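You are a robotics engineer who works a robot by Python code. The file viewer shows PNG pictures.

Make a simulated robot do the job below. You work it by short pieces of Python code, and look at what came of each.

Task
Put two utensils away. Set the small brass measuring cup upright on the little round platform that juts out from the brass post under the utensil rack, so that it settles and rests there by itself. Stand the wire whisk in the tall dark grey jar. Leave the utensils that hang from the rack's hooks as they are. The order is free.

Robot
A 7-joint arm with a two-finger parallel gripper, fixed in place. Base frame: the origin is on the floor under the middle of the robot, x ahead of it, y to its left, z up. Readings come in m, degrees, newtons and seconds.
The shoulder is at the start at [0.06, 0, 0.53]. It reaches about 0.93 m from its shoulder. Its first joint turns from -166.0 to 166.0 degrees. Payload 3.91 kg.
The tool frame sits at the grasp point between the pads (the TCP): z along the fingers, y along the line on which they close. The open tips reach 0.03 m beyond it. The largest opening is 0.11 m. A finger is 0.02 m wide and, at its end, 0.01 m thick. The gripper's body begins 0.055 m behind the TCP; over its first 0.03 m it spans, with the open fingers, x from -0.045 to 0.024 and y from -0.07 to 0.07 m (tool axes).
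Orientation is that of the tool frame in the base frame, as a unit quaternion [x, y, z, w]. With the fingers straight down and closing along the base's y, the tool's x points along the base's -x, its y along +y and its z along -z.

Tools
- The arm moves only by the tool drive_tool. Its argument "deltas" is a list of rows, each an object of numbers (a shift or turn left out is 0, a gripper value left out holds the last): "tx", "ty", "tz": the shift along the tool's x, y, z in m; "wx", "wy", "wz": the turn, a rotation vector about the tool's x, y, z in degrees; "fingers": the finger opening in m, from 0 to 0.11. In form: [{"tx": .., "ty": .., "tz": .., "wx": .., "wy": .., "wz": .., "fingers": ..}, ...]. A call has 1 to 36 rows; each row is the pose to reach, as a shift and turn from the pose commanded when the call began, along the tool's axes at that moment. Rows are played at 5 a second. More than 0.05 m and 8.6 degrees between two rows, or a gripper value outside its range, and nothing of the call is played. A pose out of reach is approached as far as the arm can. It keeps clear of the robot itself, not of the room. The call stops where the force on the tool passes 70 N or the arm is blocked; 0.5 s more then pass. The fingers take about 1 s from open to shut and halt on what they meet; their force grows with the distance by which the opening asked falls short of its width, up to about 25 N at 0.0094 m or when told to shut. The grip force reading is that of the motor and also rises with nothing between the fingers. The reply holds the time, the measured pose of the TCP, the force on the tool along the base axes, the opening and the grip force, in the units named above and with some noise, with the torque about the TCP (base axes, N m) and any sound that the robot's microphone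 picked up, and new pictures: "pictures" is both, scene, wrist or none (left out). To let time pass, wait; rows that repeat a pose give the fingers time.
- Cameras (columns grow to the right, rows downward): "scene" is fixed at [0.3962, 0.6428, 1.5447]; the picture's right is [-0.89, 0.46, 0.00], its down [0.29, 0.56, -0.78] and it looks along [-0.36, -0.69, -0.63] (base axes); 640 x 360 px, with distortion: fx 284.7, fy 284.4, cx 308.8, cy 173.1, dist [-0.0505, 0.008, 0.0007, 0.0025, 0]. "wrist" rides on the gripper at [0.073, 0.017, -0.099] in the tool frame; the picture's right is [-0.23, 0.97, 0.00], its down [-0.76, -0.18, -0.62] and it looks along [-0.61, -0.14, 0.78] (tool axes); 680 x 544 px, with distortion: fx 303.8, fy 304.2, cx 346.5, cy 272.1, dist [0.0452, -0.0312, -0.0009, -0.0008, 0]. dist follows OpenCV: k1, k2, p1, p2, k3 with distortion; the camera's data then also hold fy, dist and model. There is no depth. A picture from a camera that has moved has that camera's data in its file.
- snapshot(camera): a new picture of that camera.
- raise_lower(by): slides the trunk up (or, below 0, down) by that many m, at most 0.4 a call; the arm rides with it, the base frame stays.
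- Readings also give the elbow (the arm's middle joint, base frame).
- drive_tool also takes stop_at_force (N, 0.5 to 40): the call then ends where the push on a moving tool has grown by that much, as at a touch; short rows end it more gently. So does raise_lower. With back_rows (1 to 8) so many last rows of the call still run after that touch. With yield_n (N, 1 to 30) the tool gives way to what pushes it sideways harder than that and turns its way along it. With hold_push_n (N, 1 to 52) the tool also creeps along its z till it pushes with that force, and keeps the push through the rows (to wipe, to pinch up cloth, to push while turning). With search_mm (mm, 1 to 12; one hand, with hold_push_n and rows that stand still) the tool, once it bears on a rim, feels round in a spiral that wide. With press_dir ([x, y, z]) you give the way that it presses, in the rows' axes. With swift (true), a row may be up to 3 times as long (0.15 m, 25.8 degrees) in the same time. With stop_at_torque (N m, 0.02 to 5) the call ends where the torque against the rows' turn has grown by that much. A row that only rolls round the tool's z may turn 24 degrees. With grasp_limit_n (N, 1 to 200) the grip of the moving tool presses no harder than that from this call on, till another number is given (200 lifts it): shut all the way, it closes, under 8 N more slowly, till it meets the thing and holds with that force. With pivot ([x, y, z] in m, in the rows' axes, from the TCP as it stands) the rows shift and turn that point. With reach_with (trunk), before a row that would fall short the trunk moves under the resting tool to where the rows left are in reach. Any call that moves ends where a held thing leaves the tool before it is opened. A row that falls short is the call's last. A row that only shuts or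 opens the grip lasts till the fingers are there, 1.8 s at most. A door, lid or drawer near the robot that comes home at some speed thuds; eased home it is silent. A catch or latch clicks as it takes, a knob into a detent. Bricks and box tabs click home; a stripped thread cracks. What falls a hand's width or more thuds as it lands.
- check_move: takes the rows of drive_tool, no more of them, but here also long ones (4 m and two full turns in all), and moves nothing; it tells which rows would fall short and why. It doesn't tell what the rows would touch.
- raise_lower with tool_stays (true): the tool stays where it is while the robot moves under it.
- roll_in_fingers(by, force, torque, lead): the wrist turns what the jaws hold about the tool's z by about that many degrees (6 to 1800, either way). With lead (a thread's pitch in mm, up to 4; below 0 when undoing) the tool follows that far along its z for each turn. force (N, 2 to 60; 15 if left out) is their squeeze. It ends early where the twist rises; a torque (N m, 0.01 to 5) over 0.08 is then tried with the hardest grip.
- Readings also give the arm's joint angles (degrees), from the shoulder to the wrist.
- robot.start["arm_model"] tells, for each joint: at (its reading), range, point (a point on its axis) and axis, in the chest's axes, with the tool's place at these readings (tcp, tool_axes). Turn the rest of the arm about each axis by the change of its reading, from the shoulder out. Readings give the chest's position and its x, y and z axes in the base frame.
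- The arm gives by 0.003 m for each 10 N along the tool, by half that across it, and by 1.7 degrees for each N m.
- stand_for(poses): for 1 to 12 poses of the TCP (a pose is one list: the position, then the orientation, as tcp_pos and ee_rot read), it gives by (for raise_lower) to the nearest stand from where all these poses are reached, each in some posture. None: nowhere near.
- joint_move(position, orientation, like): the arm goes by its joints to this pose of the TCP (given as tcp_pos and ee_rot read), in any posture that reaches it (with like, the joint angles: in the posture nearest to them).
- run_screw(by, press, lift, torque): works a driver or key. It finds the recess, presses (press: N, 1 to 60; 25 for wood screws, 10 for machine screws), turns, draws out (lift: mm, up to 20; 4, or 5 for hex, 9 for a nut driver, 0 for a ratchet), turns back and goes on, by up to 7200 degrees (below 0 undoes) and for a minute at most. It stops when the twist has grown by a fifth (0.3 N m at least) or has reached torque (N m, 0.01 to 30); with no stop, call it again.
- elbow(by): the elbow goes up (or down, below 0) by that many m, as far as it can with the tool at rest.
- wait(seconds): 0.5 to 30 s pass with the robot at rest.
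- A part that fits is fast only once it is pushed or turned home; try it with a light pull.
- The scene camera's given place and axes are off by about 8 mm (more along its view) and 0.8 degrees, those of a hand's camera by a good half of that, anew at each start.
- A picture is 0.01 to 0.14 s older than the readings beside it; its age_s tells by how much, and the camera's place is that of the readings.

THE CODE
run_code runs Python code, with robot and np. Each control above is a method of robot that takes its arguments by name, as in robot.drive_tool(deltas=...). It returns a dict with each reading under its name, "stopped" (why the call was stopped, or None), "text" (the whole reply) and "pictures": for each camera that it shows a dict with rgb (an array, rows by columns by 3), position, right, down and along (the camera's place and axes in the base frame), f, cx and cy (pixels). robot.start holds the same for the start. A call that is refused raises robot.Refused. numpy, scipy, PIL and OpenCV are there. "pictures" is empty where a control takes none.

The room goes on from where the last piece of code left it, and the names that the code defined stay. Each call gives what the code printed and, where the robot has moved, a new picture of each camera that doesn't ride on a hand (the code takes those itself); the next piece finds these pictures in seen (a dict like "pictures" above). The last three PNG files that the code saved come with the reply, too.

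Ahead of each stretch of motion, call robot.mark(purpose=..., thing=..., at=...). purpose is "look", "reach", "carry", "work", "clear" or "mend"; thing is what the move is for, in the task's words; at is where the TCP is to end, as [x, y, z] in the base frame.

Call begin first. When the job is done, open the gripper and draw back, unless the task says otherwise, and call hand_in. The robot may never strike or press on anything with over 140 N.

Request:
begin()

```text
The code runs in /workdir/runs/start0.
t: 0.0
tcp_pos: [0.4481, 0.0382, 0.8309]
ee_rot: [-0.001, 1.0, 0.0, -0.001]
wrist_force: [-0.1, 0.8, -0.3]
moment: [0.01, -0.02, 0.0]
finger_gap: 0.11
grasp_force: 0.0
joint angles: [5.8, 4.8, 12.8, 68.5, -1.1, 106.8, 6.6]
elbow: [0.1297, 0.0024, 0.8986]
trunk travel left (down, up): [-0.085, 0.105]
chest position: [0.0009, 0.001, 0.5308]
chest axes: [[1.0, 0.0, -0.0013], [0.0, 1.0, -0.0012], [0.0013, 0.0012, 1.0]]
at 0 s; pictures: scene
```

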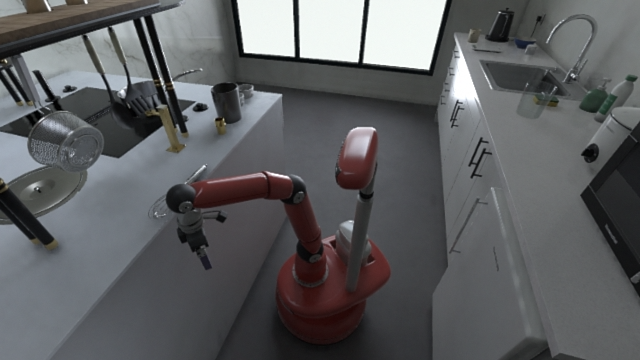

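```python
from PIL import Image
import cv2, json
print({k:v for k,v in robot.start.items() if k not in('pictures','text')})
s=robot.snapshot(camera='scene'); w=robot.snapshot(camera='wrist')
S=s['pictures']['scene']; W=w['pictures']['wrist']
print({k:v for k,v in S.items() if k!='rgb'});print({k:v for k,v in W.items() if k!='rgb'})
Image.fromarray(S['rgb'][20:280,0:320]).resize((1280,1040),Image.BICUBIC).save('a.png')
Image.fromarray(W['rgb']).save('b.png')
```

```text
{'stopped': None, 't': 0.0, 'tcp_pos': [0.4481, 0.0382, 0.8309], 'ee_rot': [-0.001, 1.0, 0.0, -0.001], 'wrist_force': [-0.1, 0.8, -0.3], 'moment': [0.01, -0.02, 0.0], 'finger_gap': 0.11, 'grasp_force': 0.0, 'joint angles': [5.8, 4.8, 12.8, 68.5, -1.1, 106.8, 6.6], 'elbow': [0.1297, 0.0024, 0.8986], 'trunk travel left (down, up)': [-0.085, 0.105], 'chest position': [0.0009, 0.001, 0.5308], 'chest axes': [[1.0, 0.0, -0.0013], [0.0, 1.0, -0.0012], [0.0013, 0.0012, 1.0]], 'arm_model': {'at': [5.84, 4.81, 12.8, 68.46, -1.09, 106.81, 6.62], 'range': [[-164.0, 164.0], [-84.0, 118.0], [-147.0, 147.0], [2.0, 147.0], [-164.0, 164.0], [-115.0, 115.0], [-172.0, 172.0]], 'point': [[0.0595, -0.0004, -0.1672], [0.0593, -0.0006, 0.0003], [0.0685, -0.0017, 0.1122], [0.1276, 0.0004, 0.3704], [0.2218, 0.0104, 0.4389], [0.4452, 0.0362, 0.5074], [0.4453, 0.0363, 0.4374]], 'axis': [[0.0013, 0.0012, -1.0], [0.1017, 0.9948, 0.0013], [0.0821, -0.0097, 0.9966], [-0.1204, 0.9925, 0.0196], [0.9504, 0.1095, 0.2912], [-0.1149, 0.9934, 0.0013], [0.0018, 0.0015, -1.0]], 'slides': [False, False, False, False, False, False, False], 'tcp': [0.4456, 0.0365, 0.3024], 'tool_axes': [[-1.0, 0.0005, -0.0018], [0.0004, 1.0, 0.0015], [0.0018, 0.0015, -1.0]]}}
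{'position': array([0.3962, 0.6428, 1.5447]), 'right': array([-0.8878,  0.4603,  0.    ]), 'down': array([ 0.2898,  0.559 , -0.7768]), 'along': array([-0.3576, -0.6897, -0.6297]), 'f': 284.7, 'cx': 308.8, 'cy': 173.1, 'fy': 284.4, 'dist': array([-0.0505,  0.008 ,  0.0007,  0.0025,  0.    ]), 'model': 'radial', 'age_s': 0.023}
{'position': array([0.3753, 0.0553, 0.9288]), 'right': array([ 2.284e-01,  9.735e-01, -7.000e-04]), 'down': array([ 0.7628, -0.1785,  0.6215]), 'along': array([ 0.605 , -0.1425, -0.7835]), 'f': 303.8, 'cx': 346.5, 'cy': 272.1, 'fy': 304.2, 'dist': array([ 0.0452, -0.0312, -0.0009, -0.0008,  0.    ]), 'model': 'radial', 'age_s': 0.05}
at 0 s; pictures: a.png, b.png
```

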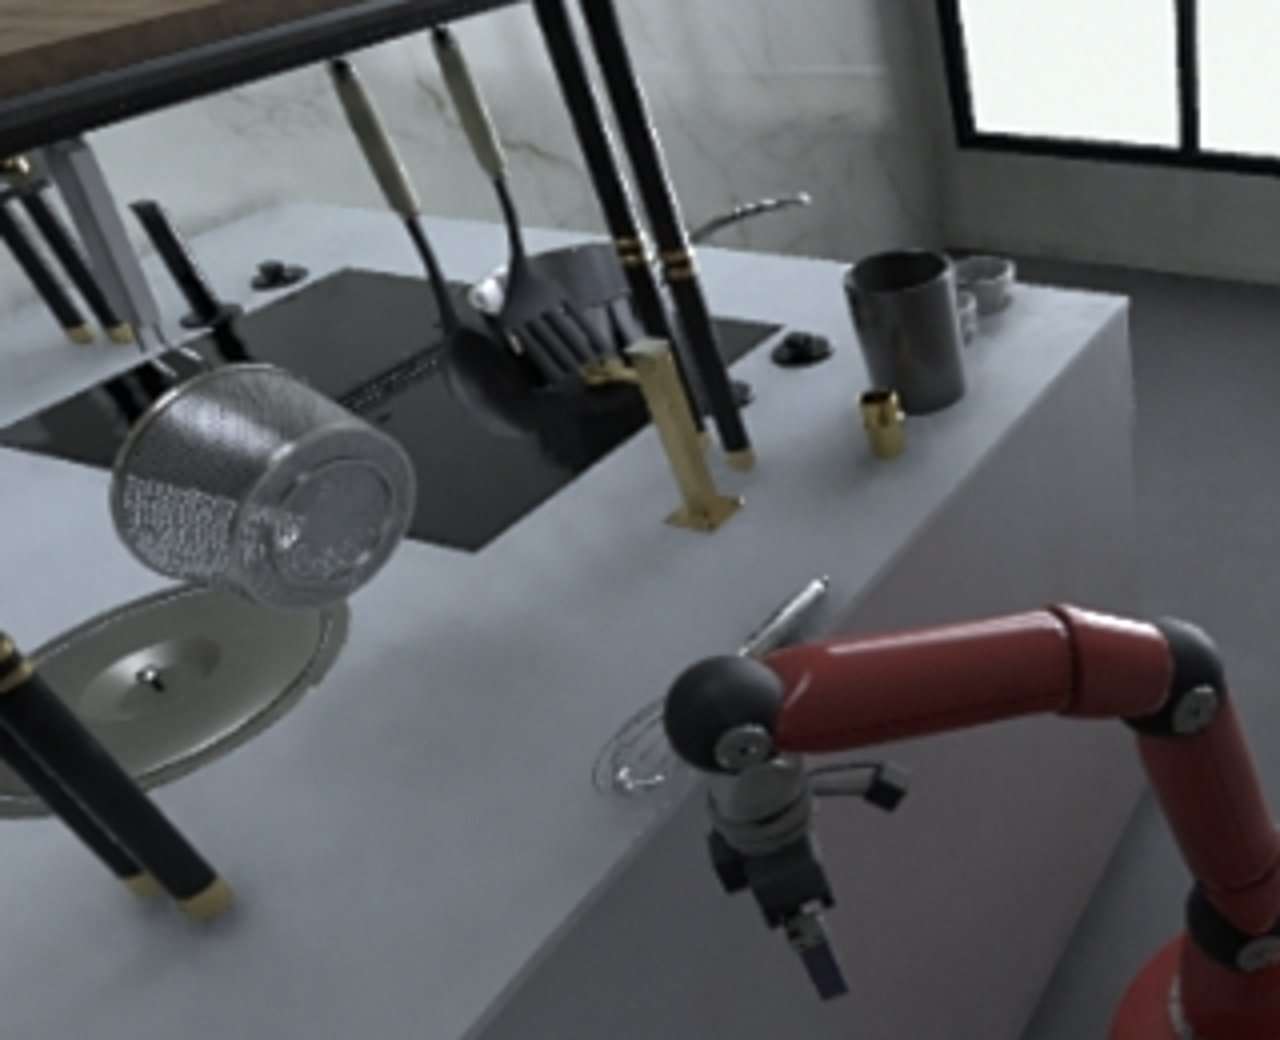

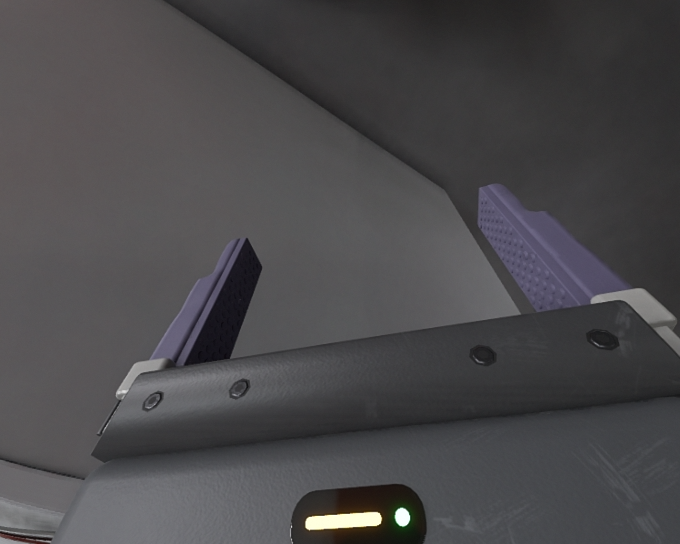

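```python
from scipy.spatial.transform import Rotation as R, Slerp
np.set_printoptions(precision=4,suppress=True)
def K(C): return np.array([[C['f'],0,C['cx']],[0,C['fy'],C['cy']],[0,0,1]])
def ray(C,u,v):
    p=cv2.undistortPointsIter(np.array([[[u,v]]],float),K(C),np.array(C['dist'],float),None,None,(3,100,1e-9))[0,0]
    d=p[0]*np.array(C['right'])+p[1]*np.array(C['down'])+np.array(C['along'])
    return np.array(C['position']),d/np.linalg.norm(d)
def atz(C,u,v,z):
    o,d=ray(C,u,v); return o+d*(z-o[2])/d[2]
def proj(C,P):
    P=np.atleast_2d(np.array(P,float))-C['position']
    M=np.array([C['right'],C['down'],C['along']])
    Q=P@M.T
    return cv2.projectPoints(Q,np.zeros(3),np.zeros(3),K(C),np.array(C['dist'],float))[0][:,0]
def tri(obs):
    A=np.zeros((3,3));b=np.zeros(3)
    rs=[ray(*o) for o in obs]
    for o,d in rs:
        M=np.eye(3)-np.outer(d,d);A+=M;b+=M@o
    P=np.linalg.solve(A,b)
    return P,[float(np.linalg.norm(np.cross(P-o,d))) for o,d in rs]
def crop(C,x0,y0,x1,y1,k,name,grid=10,pts=None,gain=1.0):
    im=C['rgb'][y0:y1,x0:x1]
    if gain!=1: im=(255*(im/255.)**(1/gain)).astype(np.uint8)
    im=np.ascontiguousarray(cv2.resize(im,None,fx=k,fy=k,interpolation=cv2.INTER_CUBIC))
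    for x in range((x0//grid+1)*grid,x1,grid):
        X=int((x-x0+.5)*k);cv2.line(im,(X,0),(X,8),(255,255,0),1);cv2.putText(im,str(x),(X-12,20),0,0.4,(255,255,0),1)
    for y in range((y0//grid+1)*grid,y1,grid):
        Y=int((y-y0+.5)*k);cv2.line(im,(0,Y),(8,Y),(255,255,0),1);cv2.putText(im,str(y),(10,Y+4),0,0.4,(255,255,0),1)
    if pts is not None:
        for u,v in pts: cv2.circle(im,(int((u-x0+.5)*k),int((v-y0+.5)*k)),2,(255,0,0),-1)
    Image.fromarray(im).save(name)
ims=[robot.snapshot(camera='scene')['pictures']['scene']['rgb'].astype(float) for i in range(8)]
S0=dict(S);S0['rgb']=np.mean(ims,0).round().astype(np.uint8)
crop(S0,0,0,640,360,2,'a.png',grid=40,gain=1.5)
crop(S0,130,60,290,170,8,'b.png',gain=1.3)
crop(S0,130,150,240,240,10,'c.png',gain=1.3)
for p in [(257,280),(285,220),(215,359)]: print(atz(S0,*p,0))
for p in [(165,0),(444,189)]: print(atz(W,*p,0))
for z in (0.8,0.85,0.9,0.95):
    print(z,[atz(S0,*p,z) for p in [(282,94),(117,279),(210,174)]])
```

```text
[ 0.2553 -0.2972  0.    ]
[-0.0833 -0.6531  0.    ]
[0.5824 0.0108 0.    ]
[ 0.2346 -0.3341  0.    ]
[0.8347 0.2663 0.    ]
0.8 [array([-0.2437, -0.9635,  0.8   ]), array([0.6954, 0.0041, 0.8   ]), array([ 0.3421, -0.3575,  0.8   ])]
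0.85 [array([-0.2008, -0.8556,  0.85  ]), array([0.6753, 0.047 , 0.85  ]), array([ 0.3457, -0.2904,  0.85  ])]
0.9 [array([-0.1578, -0.7478,  0.9   ]), array([0.6552, 0.0898, 0.9   ]), array([ 0.3494, -0.2232,  0.9   ])]
0.95 [array([-0.1148, -0.6399,  0.95  ]), array([0.6351, 0.1327, 0.95  ]), array([ 0.353 , -0.1561,  0.95  ])]
at 0 s; pictures: a.png, b.png, c.png
```

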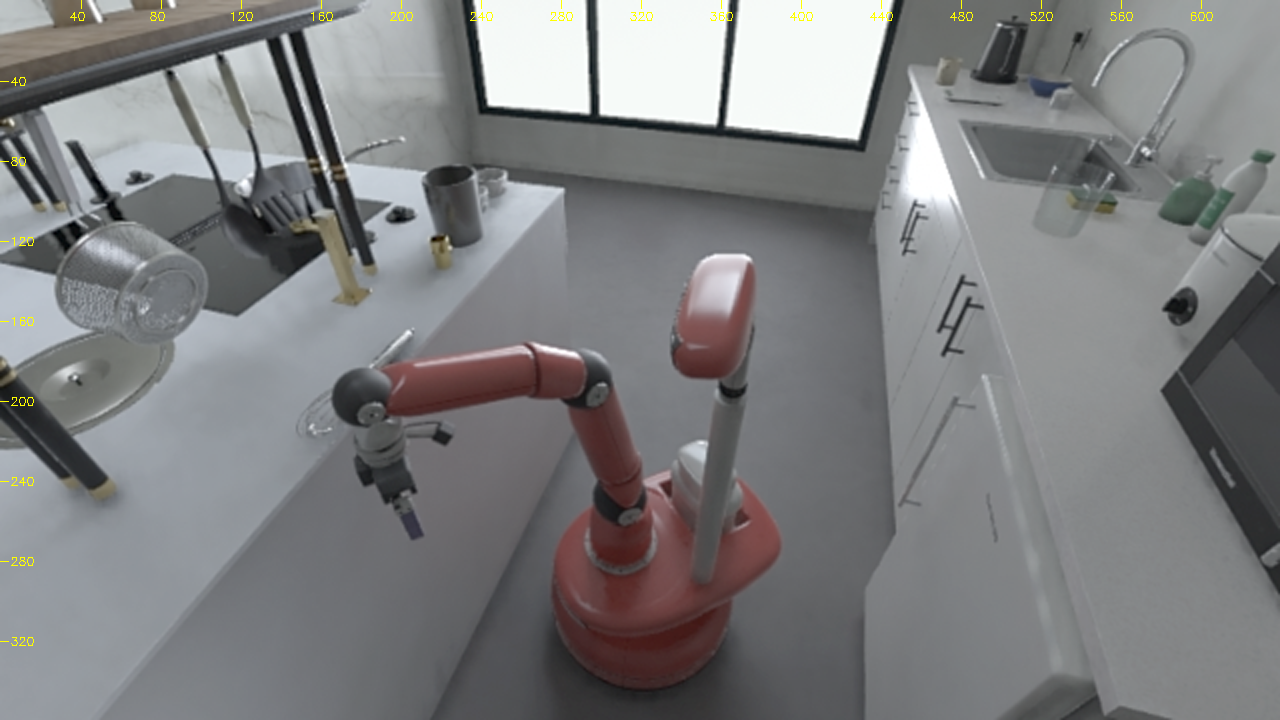

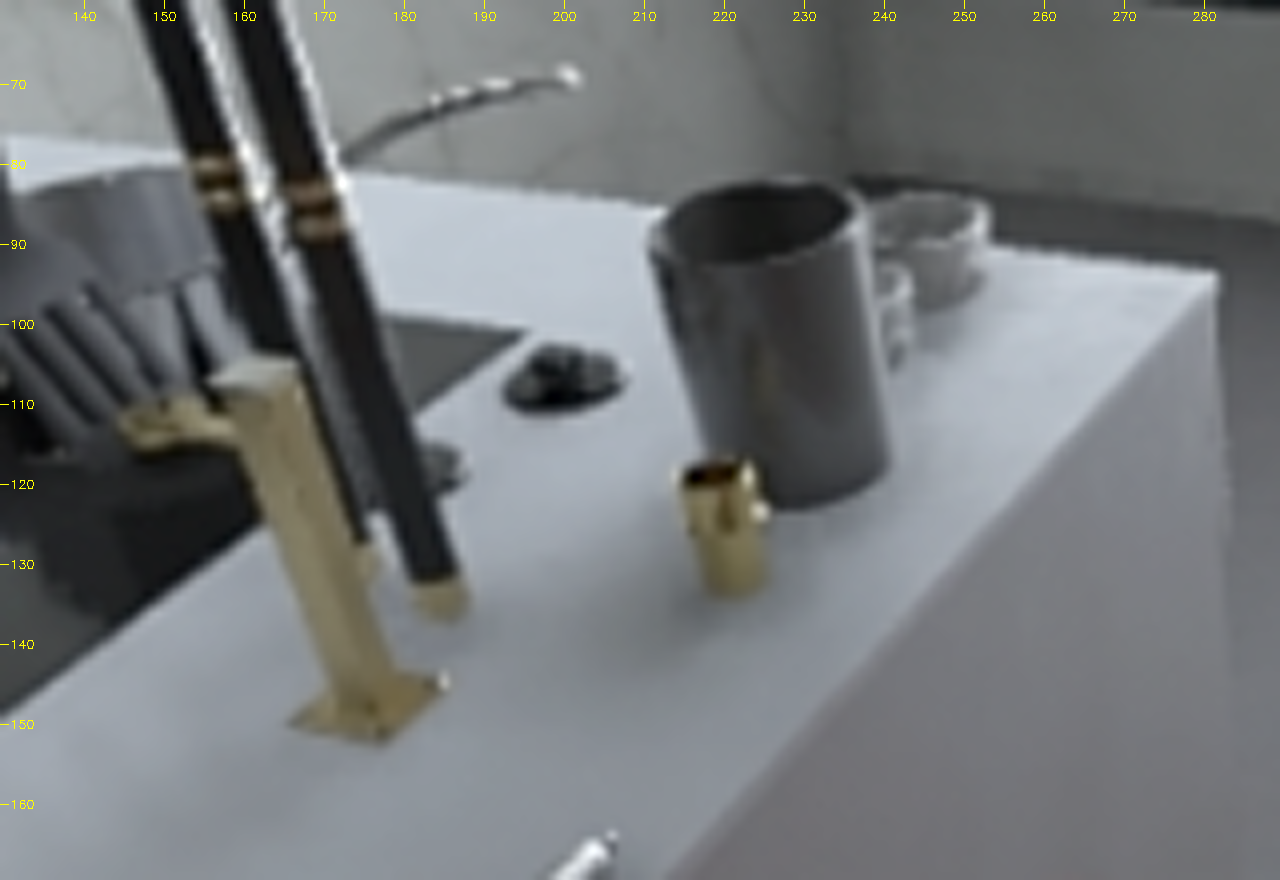

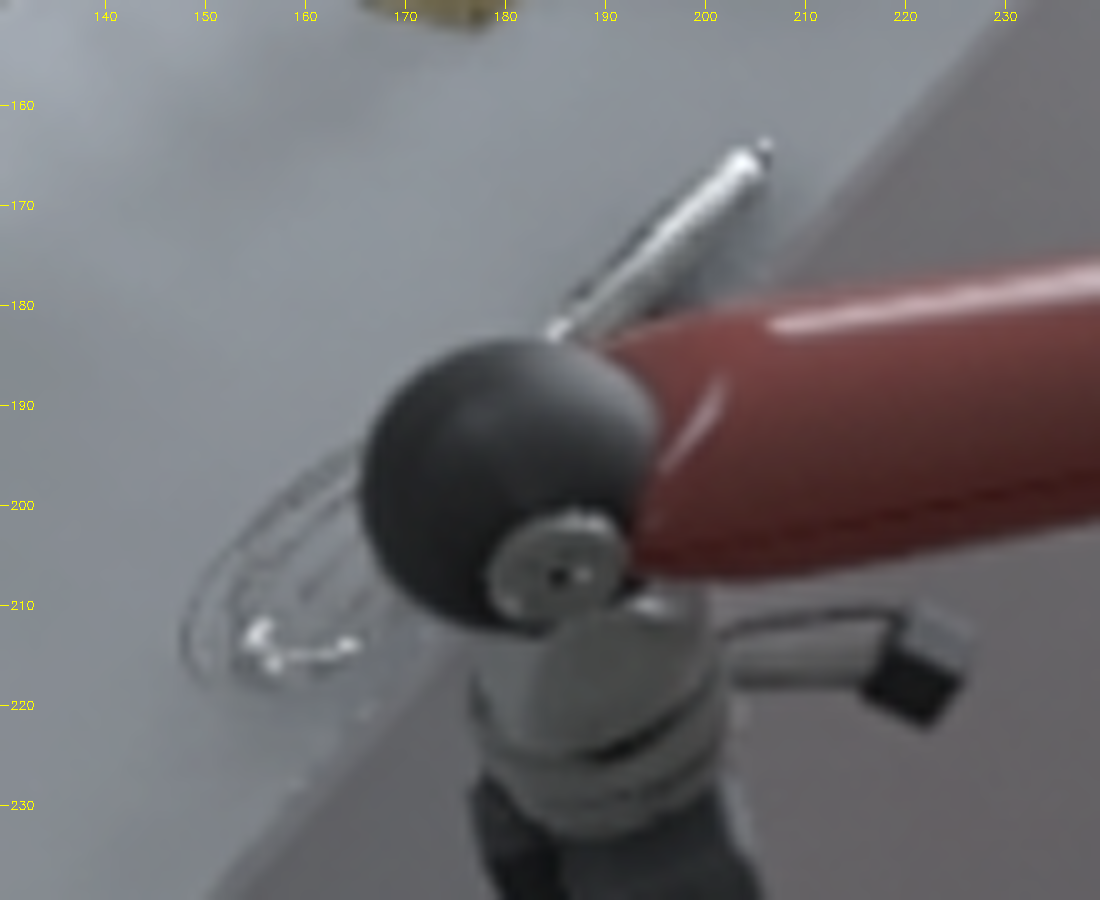

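```python
A=np.array([1,1,0])/2**.5; N=np.array([1,-1,0])/2**.5; Z=np.array([0,0,1.])
def isl(P): P=np.array(P); return np.array([P@A,P@N,P[2]])
def bas(a,n,z): return a*A+n*N+z*Z
zt=0.905
for nm,p,z in [('whisk end',(205,165),zt+.01),('whisk neck',(186,183),zt+.015),('whisk tip',(154,217),zt+.03),('cup',(221.3,132),zt),('jar',(229,117),zt),('post',(175.5,148),zt),('leg',(185,136),zt),('leg2',(175,131),zt),('leg3',(52,247),zt),('leg4',(36,242),zt),('corner',(282,94),zt),('hob',(118,157),zt),('hob2',(196,101),zt)]:
    P=atz(S0,*p,z);print(nm,P,isl(P))
def height(C,base,u,v):
    o,d=ray(C,u,v); t=((base-o)[:2]@d[:2])/(d[:2]@d[:2]); return o+t*d
for nm,b,t in [('cup',(221.3,132),(219,118.5)),('jar',(229,117),(224.3,87)),('post',(175.5,148),(161.5,106))]:
    P=height(S0,atz(S0,*b,zt),*t);print(nm,P,isl(P),np.linalg.norm(P-S0['position']),(P-S0['position'])@S0['along'])
for z in(1.04,1.06,1.08): print(isl(atz(S0,150,112,z)))
crop(S0,70,0,200,160,7,'a.png',gain=1.5)
crop(S0,0,0,130,260,4,'b.png',gain=1.5)
```

```text
whisk end [ 0.3556 -0.2647  0.915 ] [0.0643 0.4386 0.915 ]
whisk neck [ 0.4346 -0.1856  0.92  ] [0.1761 0.4386 0.92  ]
whisk tip [ 0.5426 -0.0526  0.935 ] [0.3465 0.4208 0.935 ]
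cup [ 0.2419 -0.489   0.905 ] [-0.1747  0.5168  0.905 ]
jar [ 0.1752 -0.6104  0.905 ] [-0.3078  0.5555  0.905 ]
post [ 0.4401 -0.4522  0.905 ] [-0.0085  0.631   0.905 ]
leg [ 0.3908 -0.5307  0.905 ] [-0.0989  0.6516  0.905 ]
leg2 [ 0.4247 -0.5966  0.905 ] [-0.1216  0.7222  0.905 ]
leg3 [ 0.8244 -0.0985  0.905 ] [0.5133 0.6525 0.905 ]
leg4 [ 0.8712 -0.1408  0.905 ] [0.5165 0.7156 0.905 ]
corner [-0.1535 -0.737   0.905 ] [-0.6297  0.4126  0.905 ]
hob [ 0.656  -0.4954  0.905 ] [0.1136 0.8142 0.905 ]
hob2 [ 0.2845 -0.8727  0.905 ] [-0.4159  0.8183  0.905 ]
cup [ 0.2394 -0.4886  0.9708] [-0.1762  0.5148  0.9708] 1.2783096595516115 1.197816694111172
jar [ 0.1712 -0.6097  1.0536] [-0.3101  0.5522  1.0536] 1.364041520735683 1.2535845676175077
post [ 0.4389 -0.4522  1.0906] [-0.0094  0.6302  1.0906] 1.1862290485828233 1.0259102064896701
[-0.0348  0.7279  1.04  ]
[-0.0044  0.6921  1.06  ]
[0.0261 0.6564 1.08  ]
at 0 s; pictures: a.png, b.png
```

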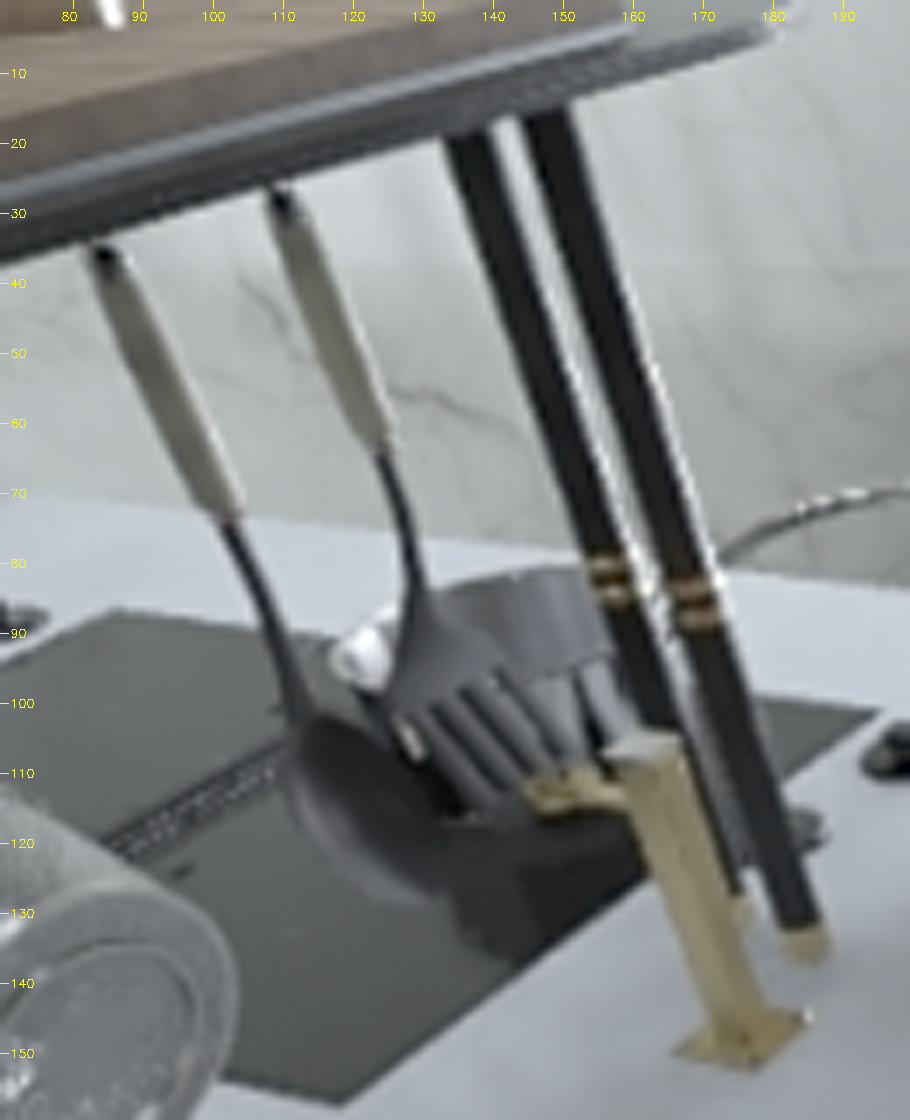

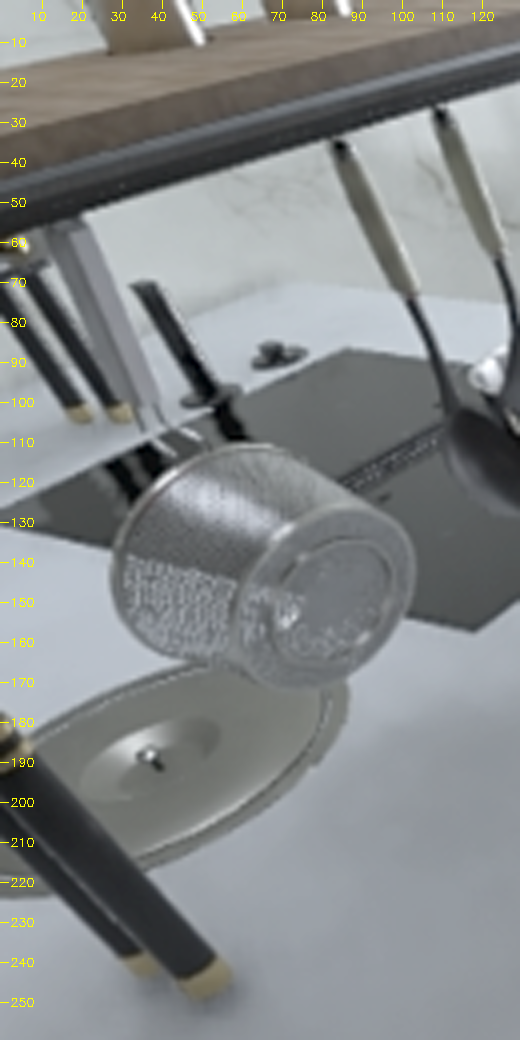

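```python
from scipy.optimize import least_squares
AM=robot.start['arm_model']
q0=np.array(AM['at']);PT=np.array(AM['point']);AX=np.array(AM['axis']);RG=np.array(AM['range'])
CA=np.array(robot.start['chest axes']).T
def fk(q,chest):
    Rm=np.eye(3);t=np.zeros(3);pts=[]
    for i in range(7):
        pts.append(Rm@PT[i]+t)
        Ri=R.from_rotvec(AX[i]/np.linalg.norm(AX[i])*np.radians(q[i]-q0[i])).as_matrix()
        t=t+Rm@(PT[i]-Ri@PT[i]);Rm=Rm@Ri
    p=Rm@np.array(AM['tcp'])+t
    return CA@p+chest,R.from_matrix(CA@Rm@np.array(AM['tool_axes']).T),np.array(pts)@CA.T+chest
print(fk(q0,np.array(robot.start['chest position']))[0])
CH=np.array([0.001,0.001,0.635])
def ik(p,r,qs,chest=CH,w=1e-4):
    def f(q):
        P,Rr,_=fk(q,chest)
        return np.r_[P-p,0.3*(Rr*r.inv()).as_rotvec(),w*np.radians(q-qs)*10]
    s=least_squares(f,np.clip(qs,RG[:,0]+.1,RG[:,1]-.1),bounds=(RG[:,0],RG[:,1]))
    return s.x,np.linalg.norm(s.fun[:6])
def ori(z,x):
    z=np.array(z,float);z/=np.linalg.norm(z);x=np.array(x,float);x=x-z*(x@z);x/=np.linalg.norm(x)
    return R.from_matrix(np.c_[x,np.cross(z,x),z])
def side(az,pitch):
    az,pitch=np.radians([az,pitch]);return ori([np.cos(az)*np.cos(pitch),np.sin(az)*np.cos(pitch),-np.sin(pitch)],Z)
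for j4 in (2,10,20,30):
    q=q0.copy();q[3]=j4;pts=fk(q,CH)[2];print(j4,np.linalg.norm(pts[5]-pts[1]))
tests=[('wpre',bas(.14,.435,1.02),ori(-Z,-A)),('wgr',bas(.14,.435,.94),ori(-Z,-A)),
('jar up',bas(-.29,.52,1.27),side(-60,-12)),('jar dn',bas(-.30,.535,1.12),side(-60,0)),
('jar up2',bas(-.28,.52,1.27),side(-95,-12)),('jar dn2',bas(-.295,.54,1.12),side(-95,0)),
('cup',bas(-.175,.515,.95),side(-60,20)),('plat',bas(0,.68,1.12),side(-45,20))]
q=q0
for nm,p,r in tests:
    q,e=ik(p,r,q);print(nm,q.round(0),round(e,4),isl(fk(q,CH)[2][3]),robot.stand_for(poses=[list(p)+list(r.as_quat())])['text'])
for p in [(165.5,150),(177,152.5),(185,144.5)]: print(isl(atz(S0,*p,zt)))
```

```text
[0.4469 0.0379 0.8326]
2 0.7213012841202351
10 0.7239706504559691
20 0.7223552227823428
30 0.715250916328884
wpre [ 31.  10.  -0.  51.   0. 115. -76.] 0.0335 [0.0669 0.1393 0.9981] by: None
wgr [ 31.   8.  -0.  64.   0. 108. -76.] 0.0 [0.064  0.1277 1.0012] by: 0.1
jar up [ 116.   43.  129.   39.  -90.   45. -172.] 0.0106 [-0.1724  0.1497  0.9247] by: None
jar dn [ 131.   54.  128.   69.  -91.   47. -158.] 0.0 [-0.2445  0.0923  0.873 ] by: 0.1
jar up2 [ 103.   33.  103.   36. -121.   56. -141.] 0.0 [-0.1046  0.1773  0.9541] by: None
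jar dn2 [ 124.   40.  111.   70. -120.   66. -122.] 0.0 [-0.1775  0.1196  0.9303] by: 0.1
cup [ 136.   60.  131.  103.  -97.   66. -132.] 0.0 [-0.2679  0.0638  0.8463] by: 0.1
plat [  73.   44.  116.   32.  -99.   73. -166.] 0.0 [-0.0432  0.2755  0.9178] by: None
[0.0158 0.6613 0.905 ]
[0.0166 0.6041 0.905 ]
[-0.0421  0.6093  0.905 ]
at 0 s; pictures: scene
```

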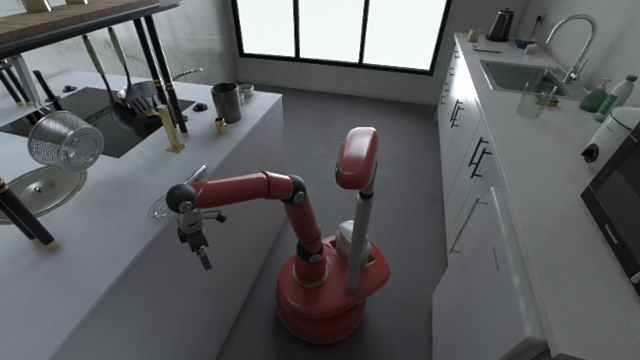

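```python
robot.mark(purpose='reach',thing='wire whisk',at=[0.448,0.038,0.935])
last=robot.raise_lower(by=0.104)
print(last['text'])
def cur(): return np.array(last['tcp_pos']),R.from_quat(last['ee_rot'])
def row(p0,r0,p,r,f=None):
    t=r0.inv().apply(p-p0);w=(r0.inv()*r).as_rotvec(degrees=True)
    d=dict(tx=float(t[0]),ty=float(t[1]),tz=float(t[2]),wx=float(w[0]),wy=float(w[1]),wz=float(w[2]))
    if f is not None:d['fingers']=float(f)
    return d
def chk(poses):
    p0,r0=cur()
    try: print(robot.check_move(deltas=[row(p0,r0,p,r) for p,r in poses])['text'])
    except robot.Refused as e: print('refused',e)
W1=robot.snapshot(camera='wrist')['pictures']['wrist'];Image.fromarray(W1['rgb']).save('a.png')
```

```text
t: 1.8
tcp_pos: [0.4483, 0.0387, 0.9334]
ee_rot: [-0.001, 1.0, -0.001, -0.001]
wrist_force: [-0.5, 0.5, 0.2]
moment: [0.02, 0.01, 0.01]
finger_gap: 0.11
grasp_force: 0.0
joint angles: [4.9, 4.8, 11.8, 68.7, -1.0, 106.7, 6.6]
elbow: [0.1291, 0.001, 1.0039]
trunk travel left (down, up): [-0.189, 0.001]
chest position: [0.001, 0.0009, 0.6339]
chest axes: [[1.0, 0.0, -0.0014], [0.0, 1.0, -0.0012], [0.0014, 0.0012, 1.0]]
at 2 s; pictures: scene, a.png
```

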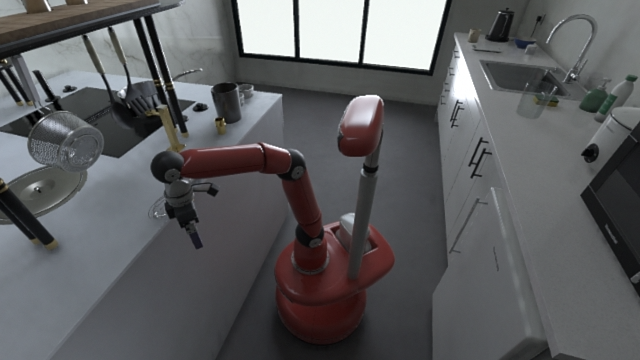

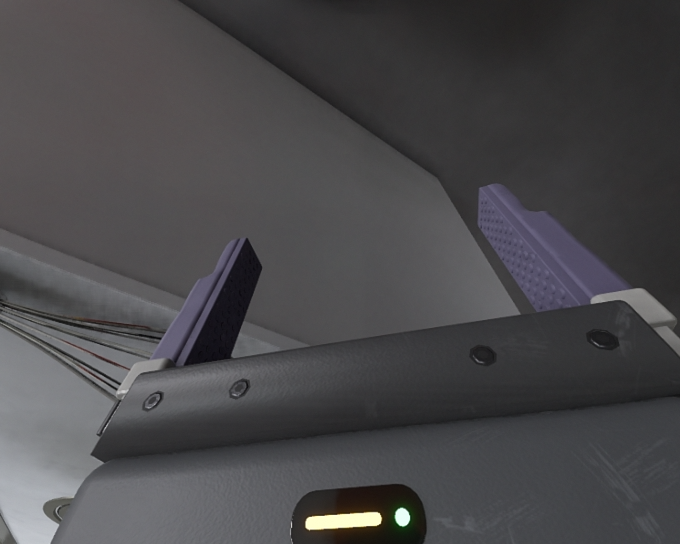

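```python
def snap(cam,n=6):
    L=[robot.snapshot(camera=cam)['pictures'][cam] for i in range(n)]
    C=dict(L[-1]);C['rgb']=np.mean([l['rgb'].astype(float) for l in L],0).round().astype(np.uint8)
    for k in('position','right','down','along'):C[k]=np.mean([l[k] for l in L],0)
    return C
S1=snap('scene');W1=snap('wrist')
crop(S1,130,150,240,240,10,'a.png',gain=1.3)
crop(W1,0,200,340,440,4,'b.png',grid=20,gain=1.3)
def atn(C,u,v,n):
    o,d=ray(C,u,v); return o+d*(n-o@N)/(d@N)
for n in(.40,.41,.42): print(n,isl(atn(W1,0,243,n)),isl(atn(W1,0,229,n)),isl(atn(S0,170,218,n)),isl(atn(S0,173,218,n)),isl(atn(W,0,459,n)))
def tilt(r,axis,deg): return R.from_rotvec(np.array(axis)*np.radians(deg))*r
rg=ori(-Z,-A)
print(tilt(rg,A,-20).apply([0,0,1])@N)
seq=[(bas(.25,.35,1.0),tilt(tilt(rg,Z,-20),A,-12)),(bas(.15,.42,1.0),tilt(rg,A,-12)),(bas(.15,.435,.94),rg),(bas(.13,.42,1.02),tilt(rg,A,-25))]
chk(seq)
for az in(-45,-60,-80,-95):
    print(az);chk(seq+[(bas(0,.42,1.15),tilt(side(-45,40),side(-45,40).apply([0,0,1]),50)),(bas(-.28,.52,1.27),side(az,-12)),(bas(-.3,.54,1.12),side(az,0))])
```

```text
0.4 [0.1942 0.4    0.8954] [0.1877 0.4    0.8866] [0.3151 0.4    0.9049] [0.3056 0.4    0.8949] [0.2601 0.4    0.8847]
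0.41 [0.1879 0.41   0.8876] [0.181  0.41   0.8783] [0.3078 0.41   0.8938] [0.2981 0.41   0.8836] [0.2575 0.41   0.8822]
0.42 [0.1816 0.42   0.8797] [0.1744 0.42   0.8699] [0.3005 0.42   0.8826] [0.2907 0.42   0.8723] [0.255  0.42   0.8796]
0.34202014332566866
every row is in reach
-45
would fall short: row 6, 7 (row 6: joint 3, 7 at its end (1 is at the shoulder); short by 0.05 m and 12.0 degrees; another posture of the arm reaches the last pose; with reach_with the robot looks for a place from which the rows are in reach)
-60
would fall short: row 6 (row 6: joint 7 at its end (1 is at the shoulder); short by 0.01 m and 2.0 degrees; another posture of the arm reaches the last pose; with reach_with the robot looks for a place from which the rows are in reach)
-80
every row is in reach
-95
every row is in reach
at 2 s; pictures: scene, a.png, b.png
```

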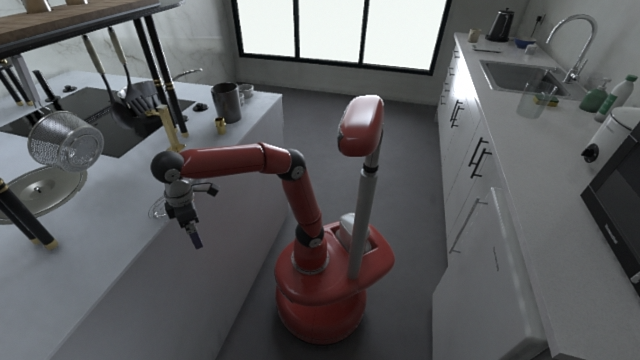

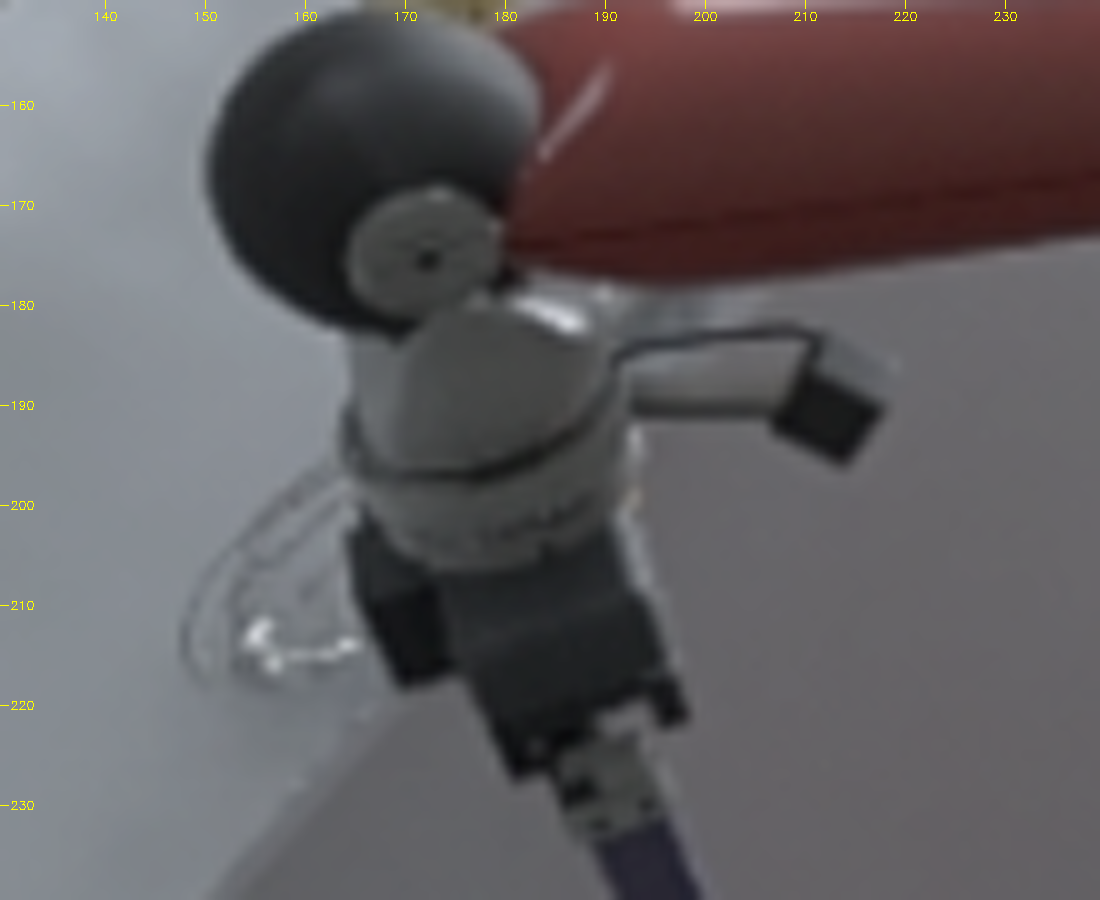

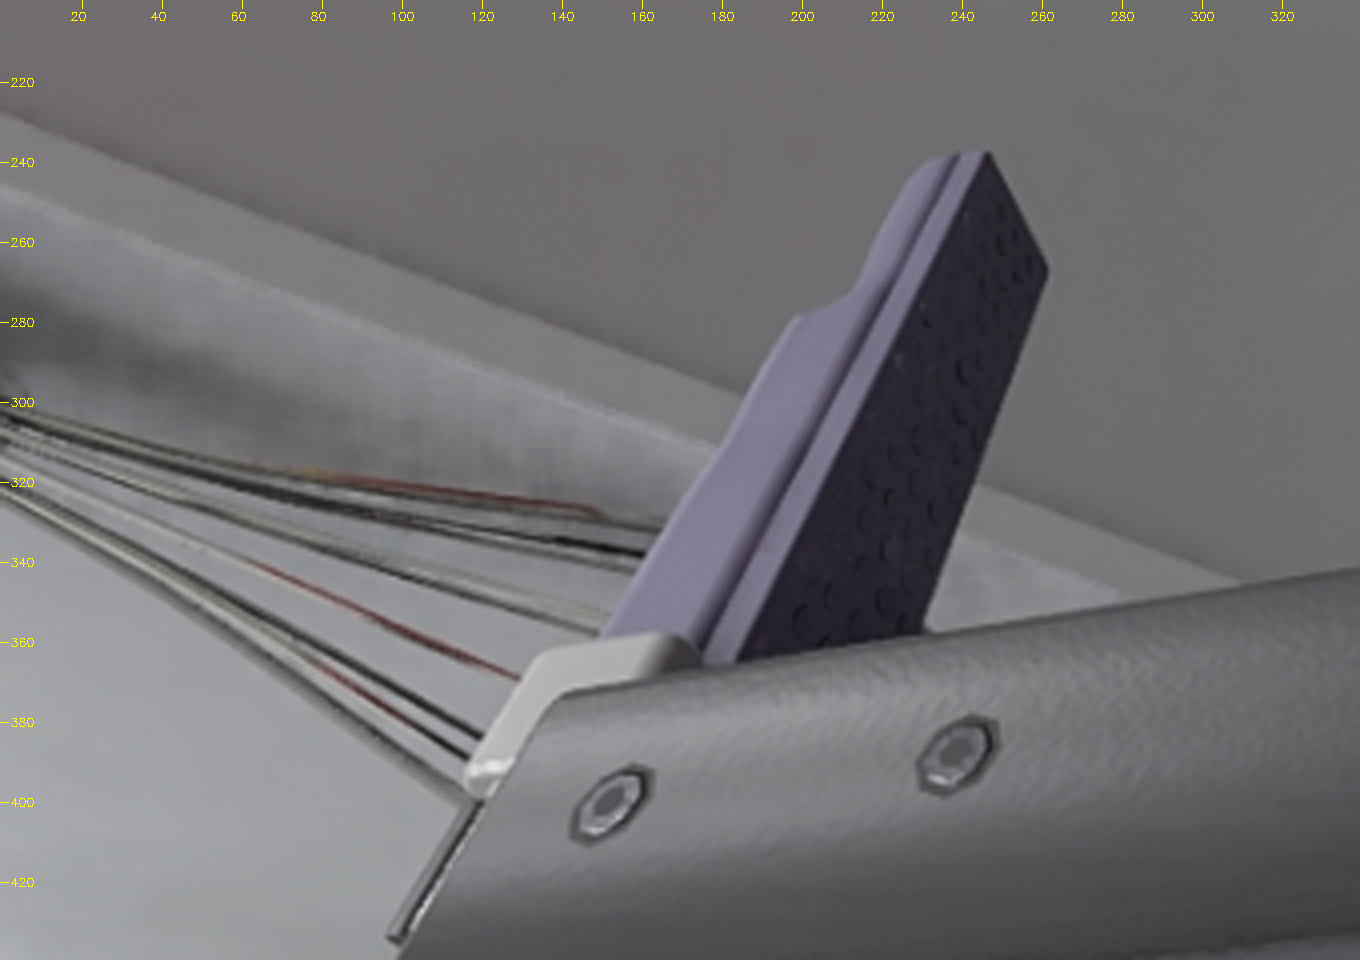

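```python
from scipy.interpolate import CubicSpline, PchipInterpolator
from scipy.spatial.transform import RotationSpline
grip=0.11
def path(wps,step=0.035,ang=6.5,start=None,minrows=3):
    p0,r0=start if start is not None else cur()
    P=[p0]+[np.array(w[0]) for w in wps];Rs=[r0]+[w[1] for w in wps]
    F=[grip]
    for w in wps:F.append(w[2] if len(w)>2 else F[-1])
    s=[0]
    for i in range(1,len(P)):
        s.append(s[-1]+max(np.linalg.norm(P[i]-P[i-1])/step,np.degrees((Rs[i-1].inv()*Rs[i]).magnitude())/ang,0.2))
    s=np.array(s)
    sp=PchipInterpolator(s,np.array([isl(p) for p in P]));sr=RotationSpline(s,R.concatenate(Rs))
    n=max(minrows,int(np.ceil(s[-1]))+2)
    v=np.ones(n);v[0]=v[-1]=.45
    if n>4:v[1]=v[-2]=.8
    u=np.minimum(np.cumsum(v)/v.sum()*s[-1],s[-1])
    return [(bas(*sp(x)),sr(x),float(np.interp(x,s,F))) for x in u]
def go(wps,step=0.035,ang=6.5,dry=False,minrows=3,**kw):
    global last,grip
    L=path(wps,step,ang,minrows=minrows);p0,r0=cur()
    usef=any(len(w)>2 for w in wps)
    rows=[row(p0,r0,p,r,f if usef else None) for p,r,f in L]
    c=robot.check_move(deltas=rows)['text']
    if dry or 'every row' not in c:
        print(len(rows),c);return False
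    last=robot.drive_tool(deltas=rows,**kw);grip=L[-1][2]
    print(last['text']);print('isl tcp',isl(last['tcp_pos']),'elbow',isl(last['elbow']))
    return last['stopped'] is None
tgt=bas(.145,.44,.99)
robot.mark(purpose='reach',thing='wire whisk',at=list(tgt))
go([(bas(.26,.35,.99),tilt(tilt(rg,Z,-22),A,-7),0.08),(tgt,tilt(rg,A,-9),0.055)])
W2=snap('wrist');Image.fromarray(W2['rgb']).resize((1360,1088),Image.BICUBIC).save('a.png')
```

```text
t: 4.5
tcp_pos: [0.4107, -0.2119, 0.9923]
ee_rot: [-0.382, 0.921, -0.073, 0.033]
wrist_force: [-0.6, -0.3, 0.1]
moment: [0.0, 0.0, 0.01]
finger_gap: 0.0541
grasp_force: 0.1
joint angles: [28.0, 7.7, -2.6, 54.7, -1.7, 108.7, -76.3]
elbow: [0.1375, -0.0438, 1.0012]
joints allow a turn about the tool's z of: [250.0, -100.0]
trunk travel left (down, up): [-0.189, 0.001]
chest position: [0.0009, 0.0002, 0.6334]
chest axes: [[1.0, 0.0, -0.001], [0.0, 1.0, -0.0002], [0.001, 0.0002, 1.0]]
isl tcp [0.1406 0.4402 0.9923] elbow [0.0663 0.1282 1.0012]
at 4 s; pictures: scene, a.png
```

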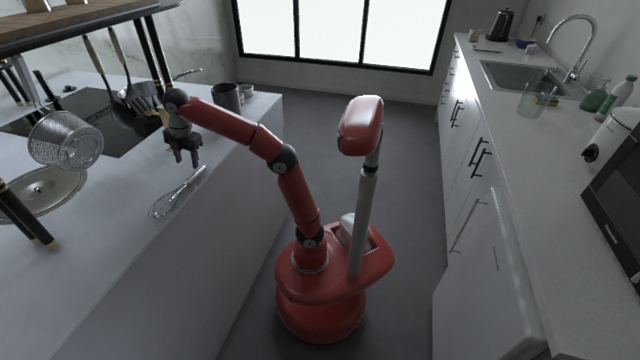

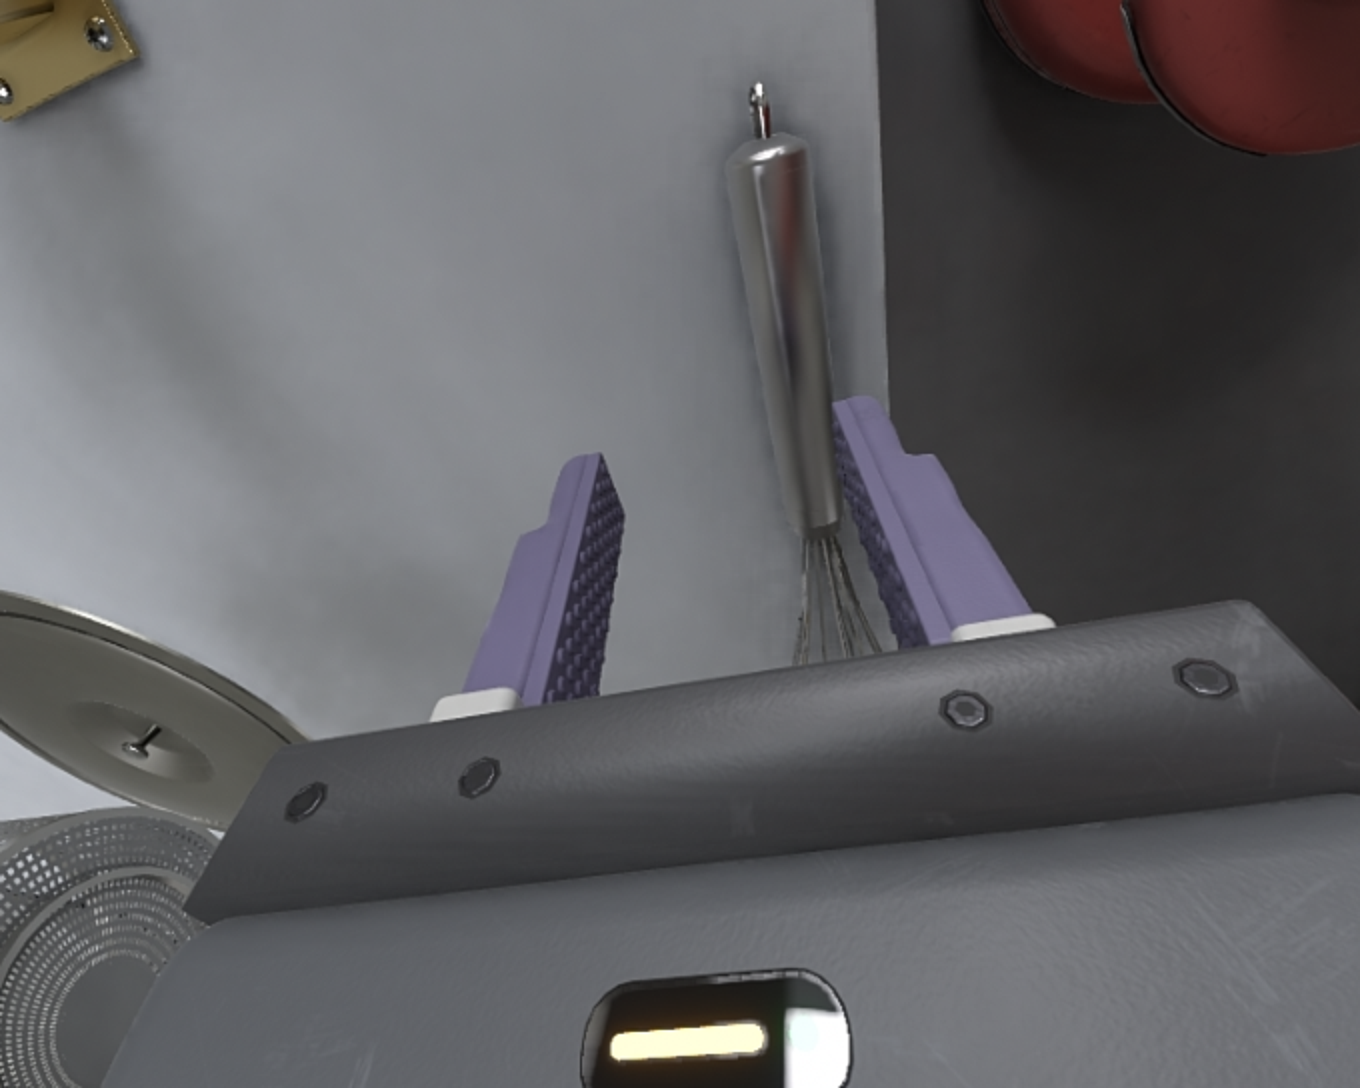

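```python
S2=snap('scene')
crop(S2,130,150,240,240,10,'a.png',gain=1.3)
print(isl(W2['position']))
for z in(.885,.89,.895,.9):
    print(z,isl(atz(W2,437,0,z)),isl(atz(W2,444,200,z)),isl(atz(W1,0,244,z)),isl(atz(W1,175,311,z)),isl(atz(W1,278,347,z)))
P,e=tri([(W2,69,28),(S0,177.5,152.5)]);print('plate corner',isl(P),e)
P,e=tri([(W2,3,60),(S0,165.5,150)]);print('plate corner',isl(P),e)
for z in(.9,.905,.91,.915):
    print(z,[isl(atz(W2,*p,z)) for p in[(379,42),(383,76),(408,262)]],isl(atz(W1,0,310,z)), np.linalg.norm(atz(W2,363,86,z)-atz(W2,404,77,z)), np.linalg.norm(atz(W2,395,260,z)-atz(W2,420,256,z)))
p0,r0=cur()
pts=proj(W2,[p0+r0.apply([x,y,z]) for x in(-.01,.01) for y in(-.027,.027) for z in(0,.03)])
crop(W2,220,160,520,370,4,'b.png',grid=20,pts=pts,gain=1.3)
```

```text
[0.0679 0.4067 1.0859]
0.885 [0.0695 0.3942 0.885 ] [0.1748 0.3939 0.885 ] [0.1858 0.4141 0.885 ] [0.2845 0.4166 0.885 ] [0.3602 0.4158 0.885 ]
0.89 [0.0694 0.3945 0.89  ] [0.1722 0.3942 0.89  ] [0.1898 0.4077 0.89  ] [0.2852 0.4101 0.89  ] [0.3583 0.4094 0.89  ]
0.895 [0.0694 0.3948 0.895 ] [0.1695 0.3945 0.895 ] [0.1938 0.4013 0.895 ] [0.2858 0.4037 0.895 ] [0.3564 0.403  0.895 ]
0.9 [0.0694 0.3951 0.9   ] [0.1668 0.3949 0.9   ] [0.1978 0.395  0.9   ] [0.2865 0.3972 0.9   ] [0.3545 0.3965 0.9   ]
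plate corner [0.0388 0.5719 0.9224] [0.006001700647610284, 0.006001700647610566]
plate corner [0.0361 0.6333 0.9177] [0.0069183219892943485, 0.006918321989294409]
0.9 [array([0.0784, 0.4226, 0.9   ]), array([0.0925, 0.4228, 0.9   ]), array([0.2148, 0.4224, 0.9   ])] [0.1943 0.4544 0.9   ] 0.02130486374241639 0.018849374660268696
0.905 [array([0.0782, 0.4222, 0.905 ]), array([0.0919, 0.4224, 0.905 ]), array([0.2108, 0.4219, 0.905 ])] [0.1984 0.4458 0.905 ] 0.020731844276509547 0.018342398472526136
0.91 [array([0.0779, 0.4217, 0.91  ]), array([0.0912, 0.4219, 0.91  ]), array([0.2069, 0.4215, 0.91  ])] [0.2026 0.4371 0.91  ] 0.02015882481060268 0.01783542228478355
0.915 [array([0.0776, 0.4213, 0.915 ]), array([0.0905, 0.4215, 0.915 ]), array([0.2029, 0.4211, 0.915 ])] [0.2067 0.4285 0.915 ] 0.01958580534469584 0.017328446097041032
at 4 s; pictures: a.png, b.png
```

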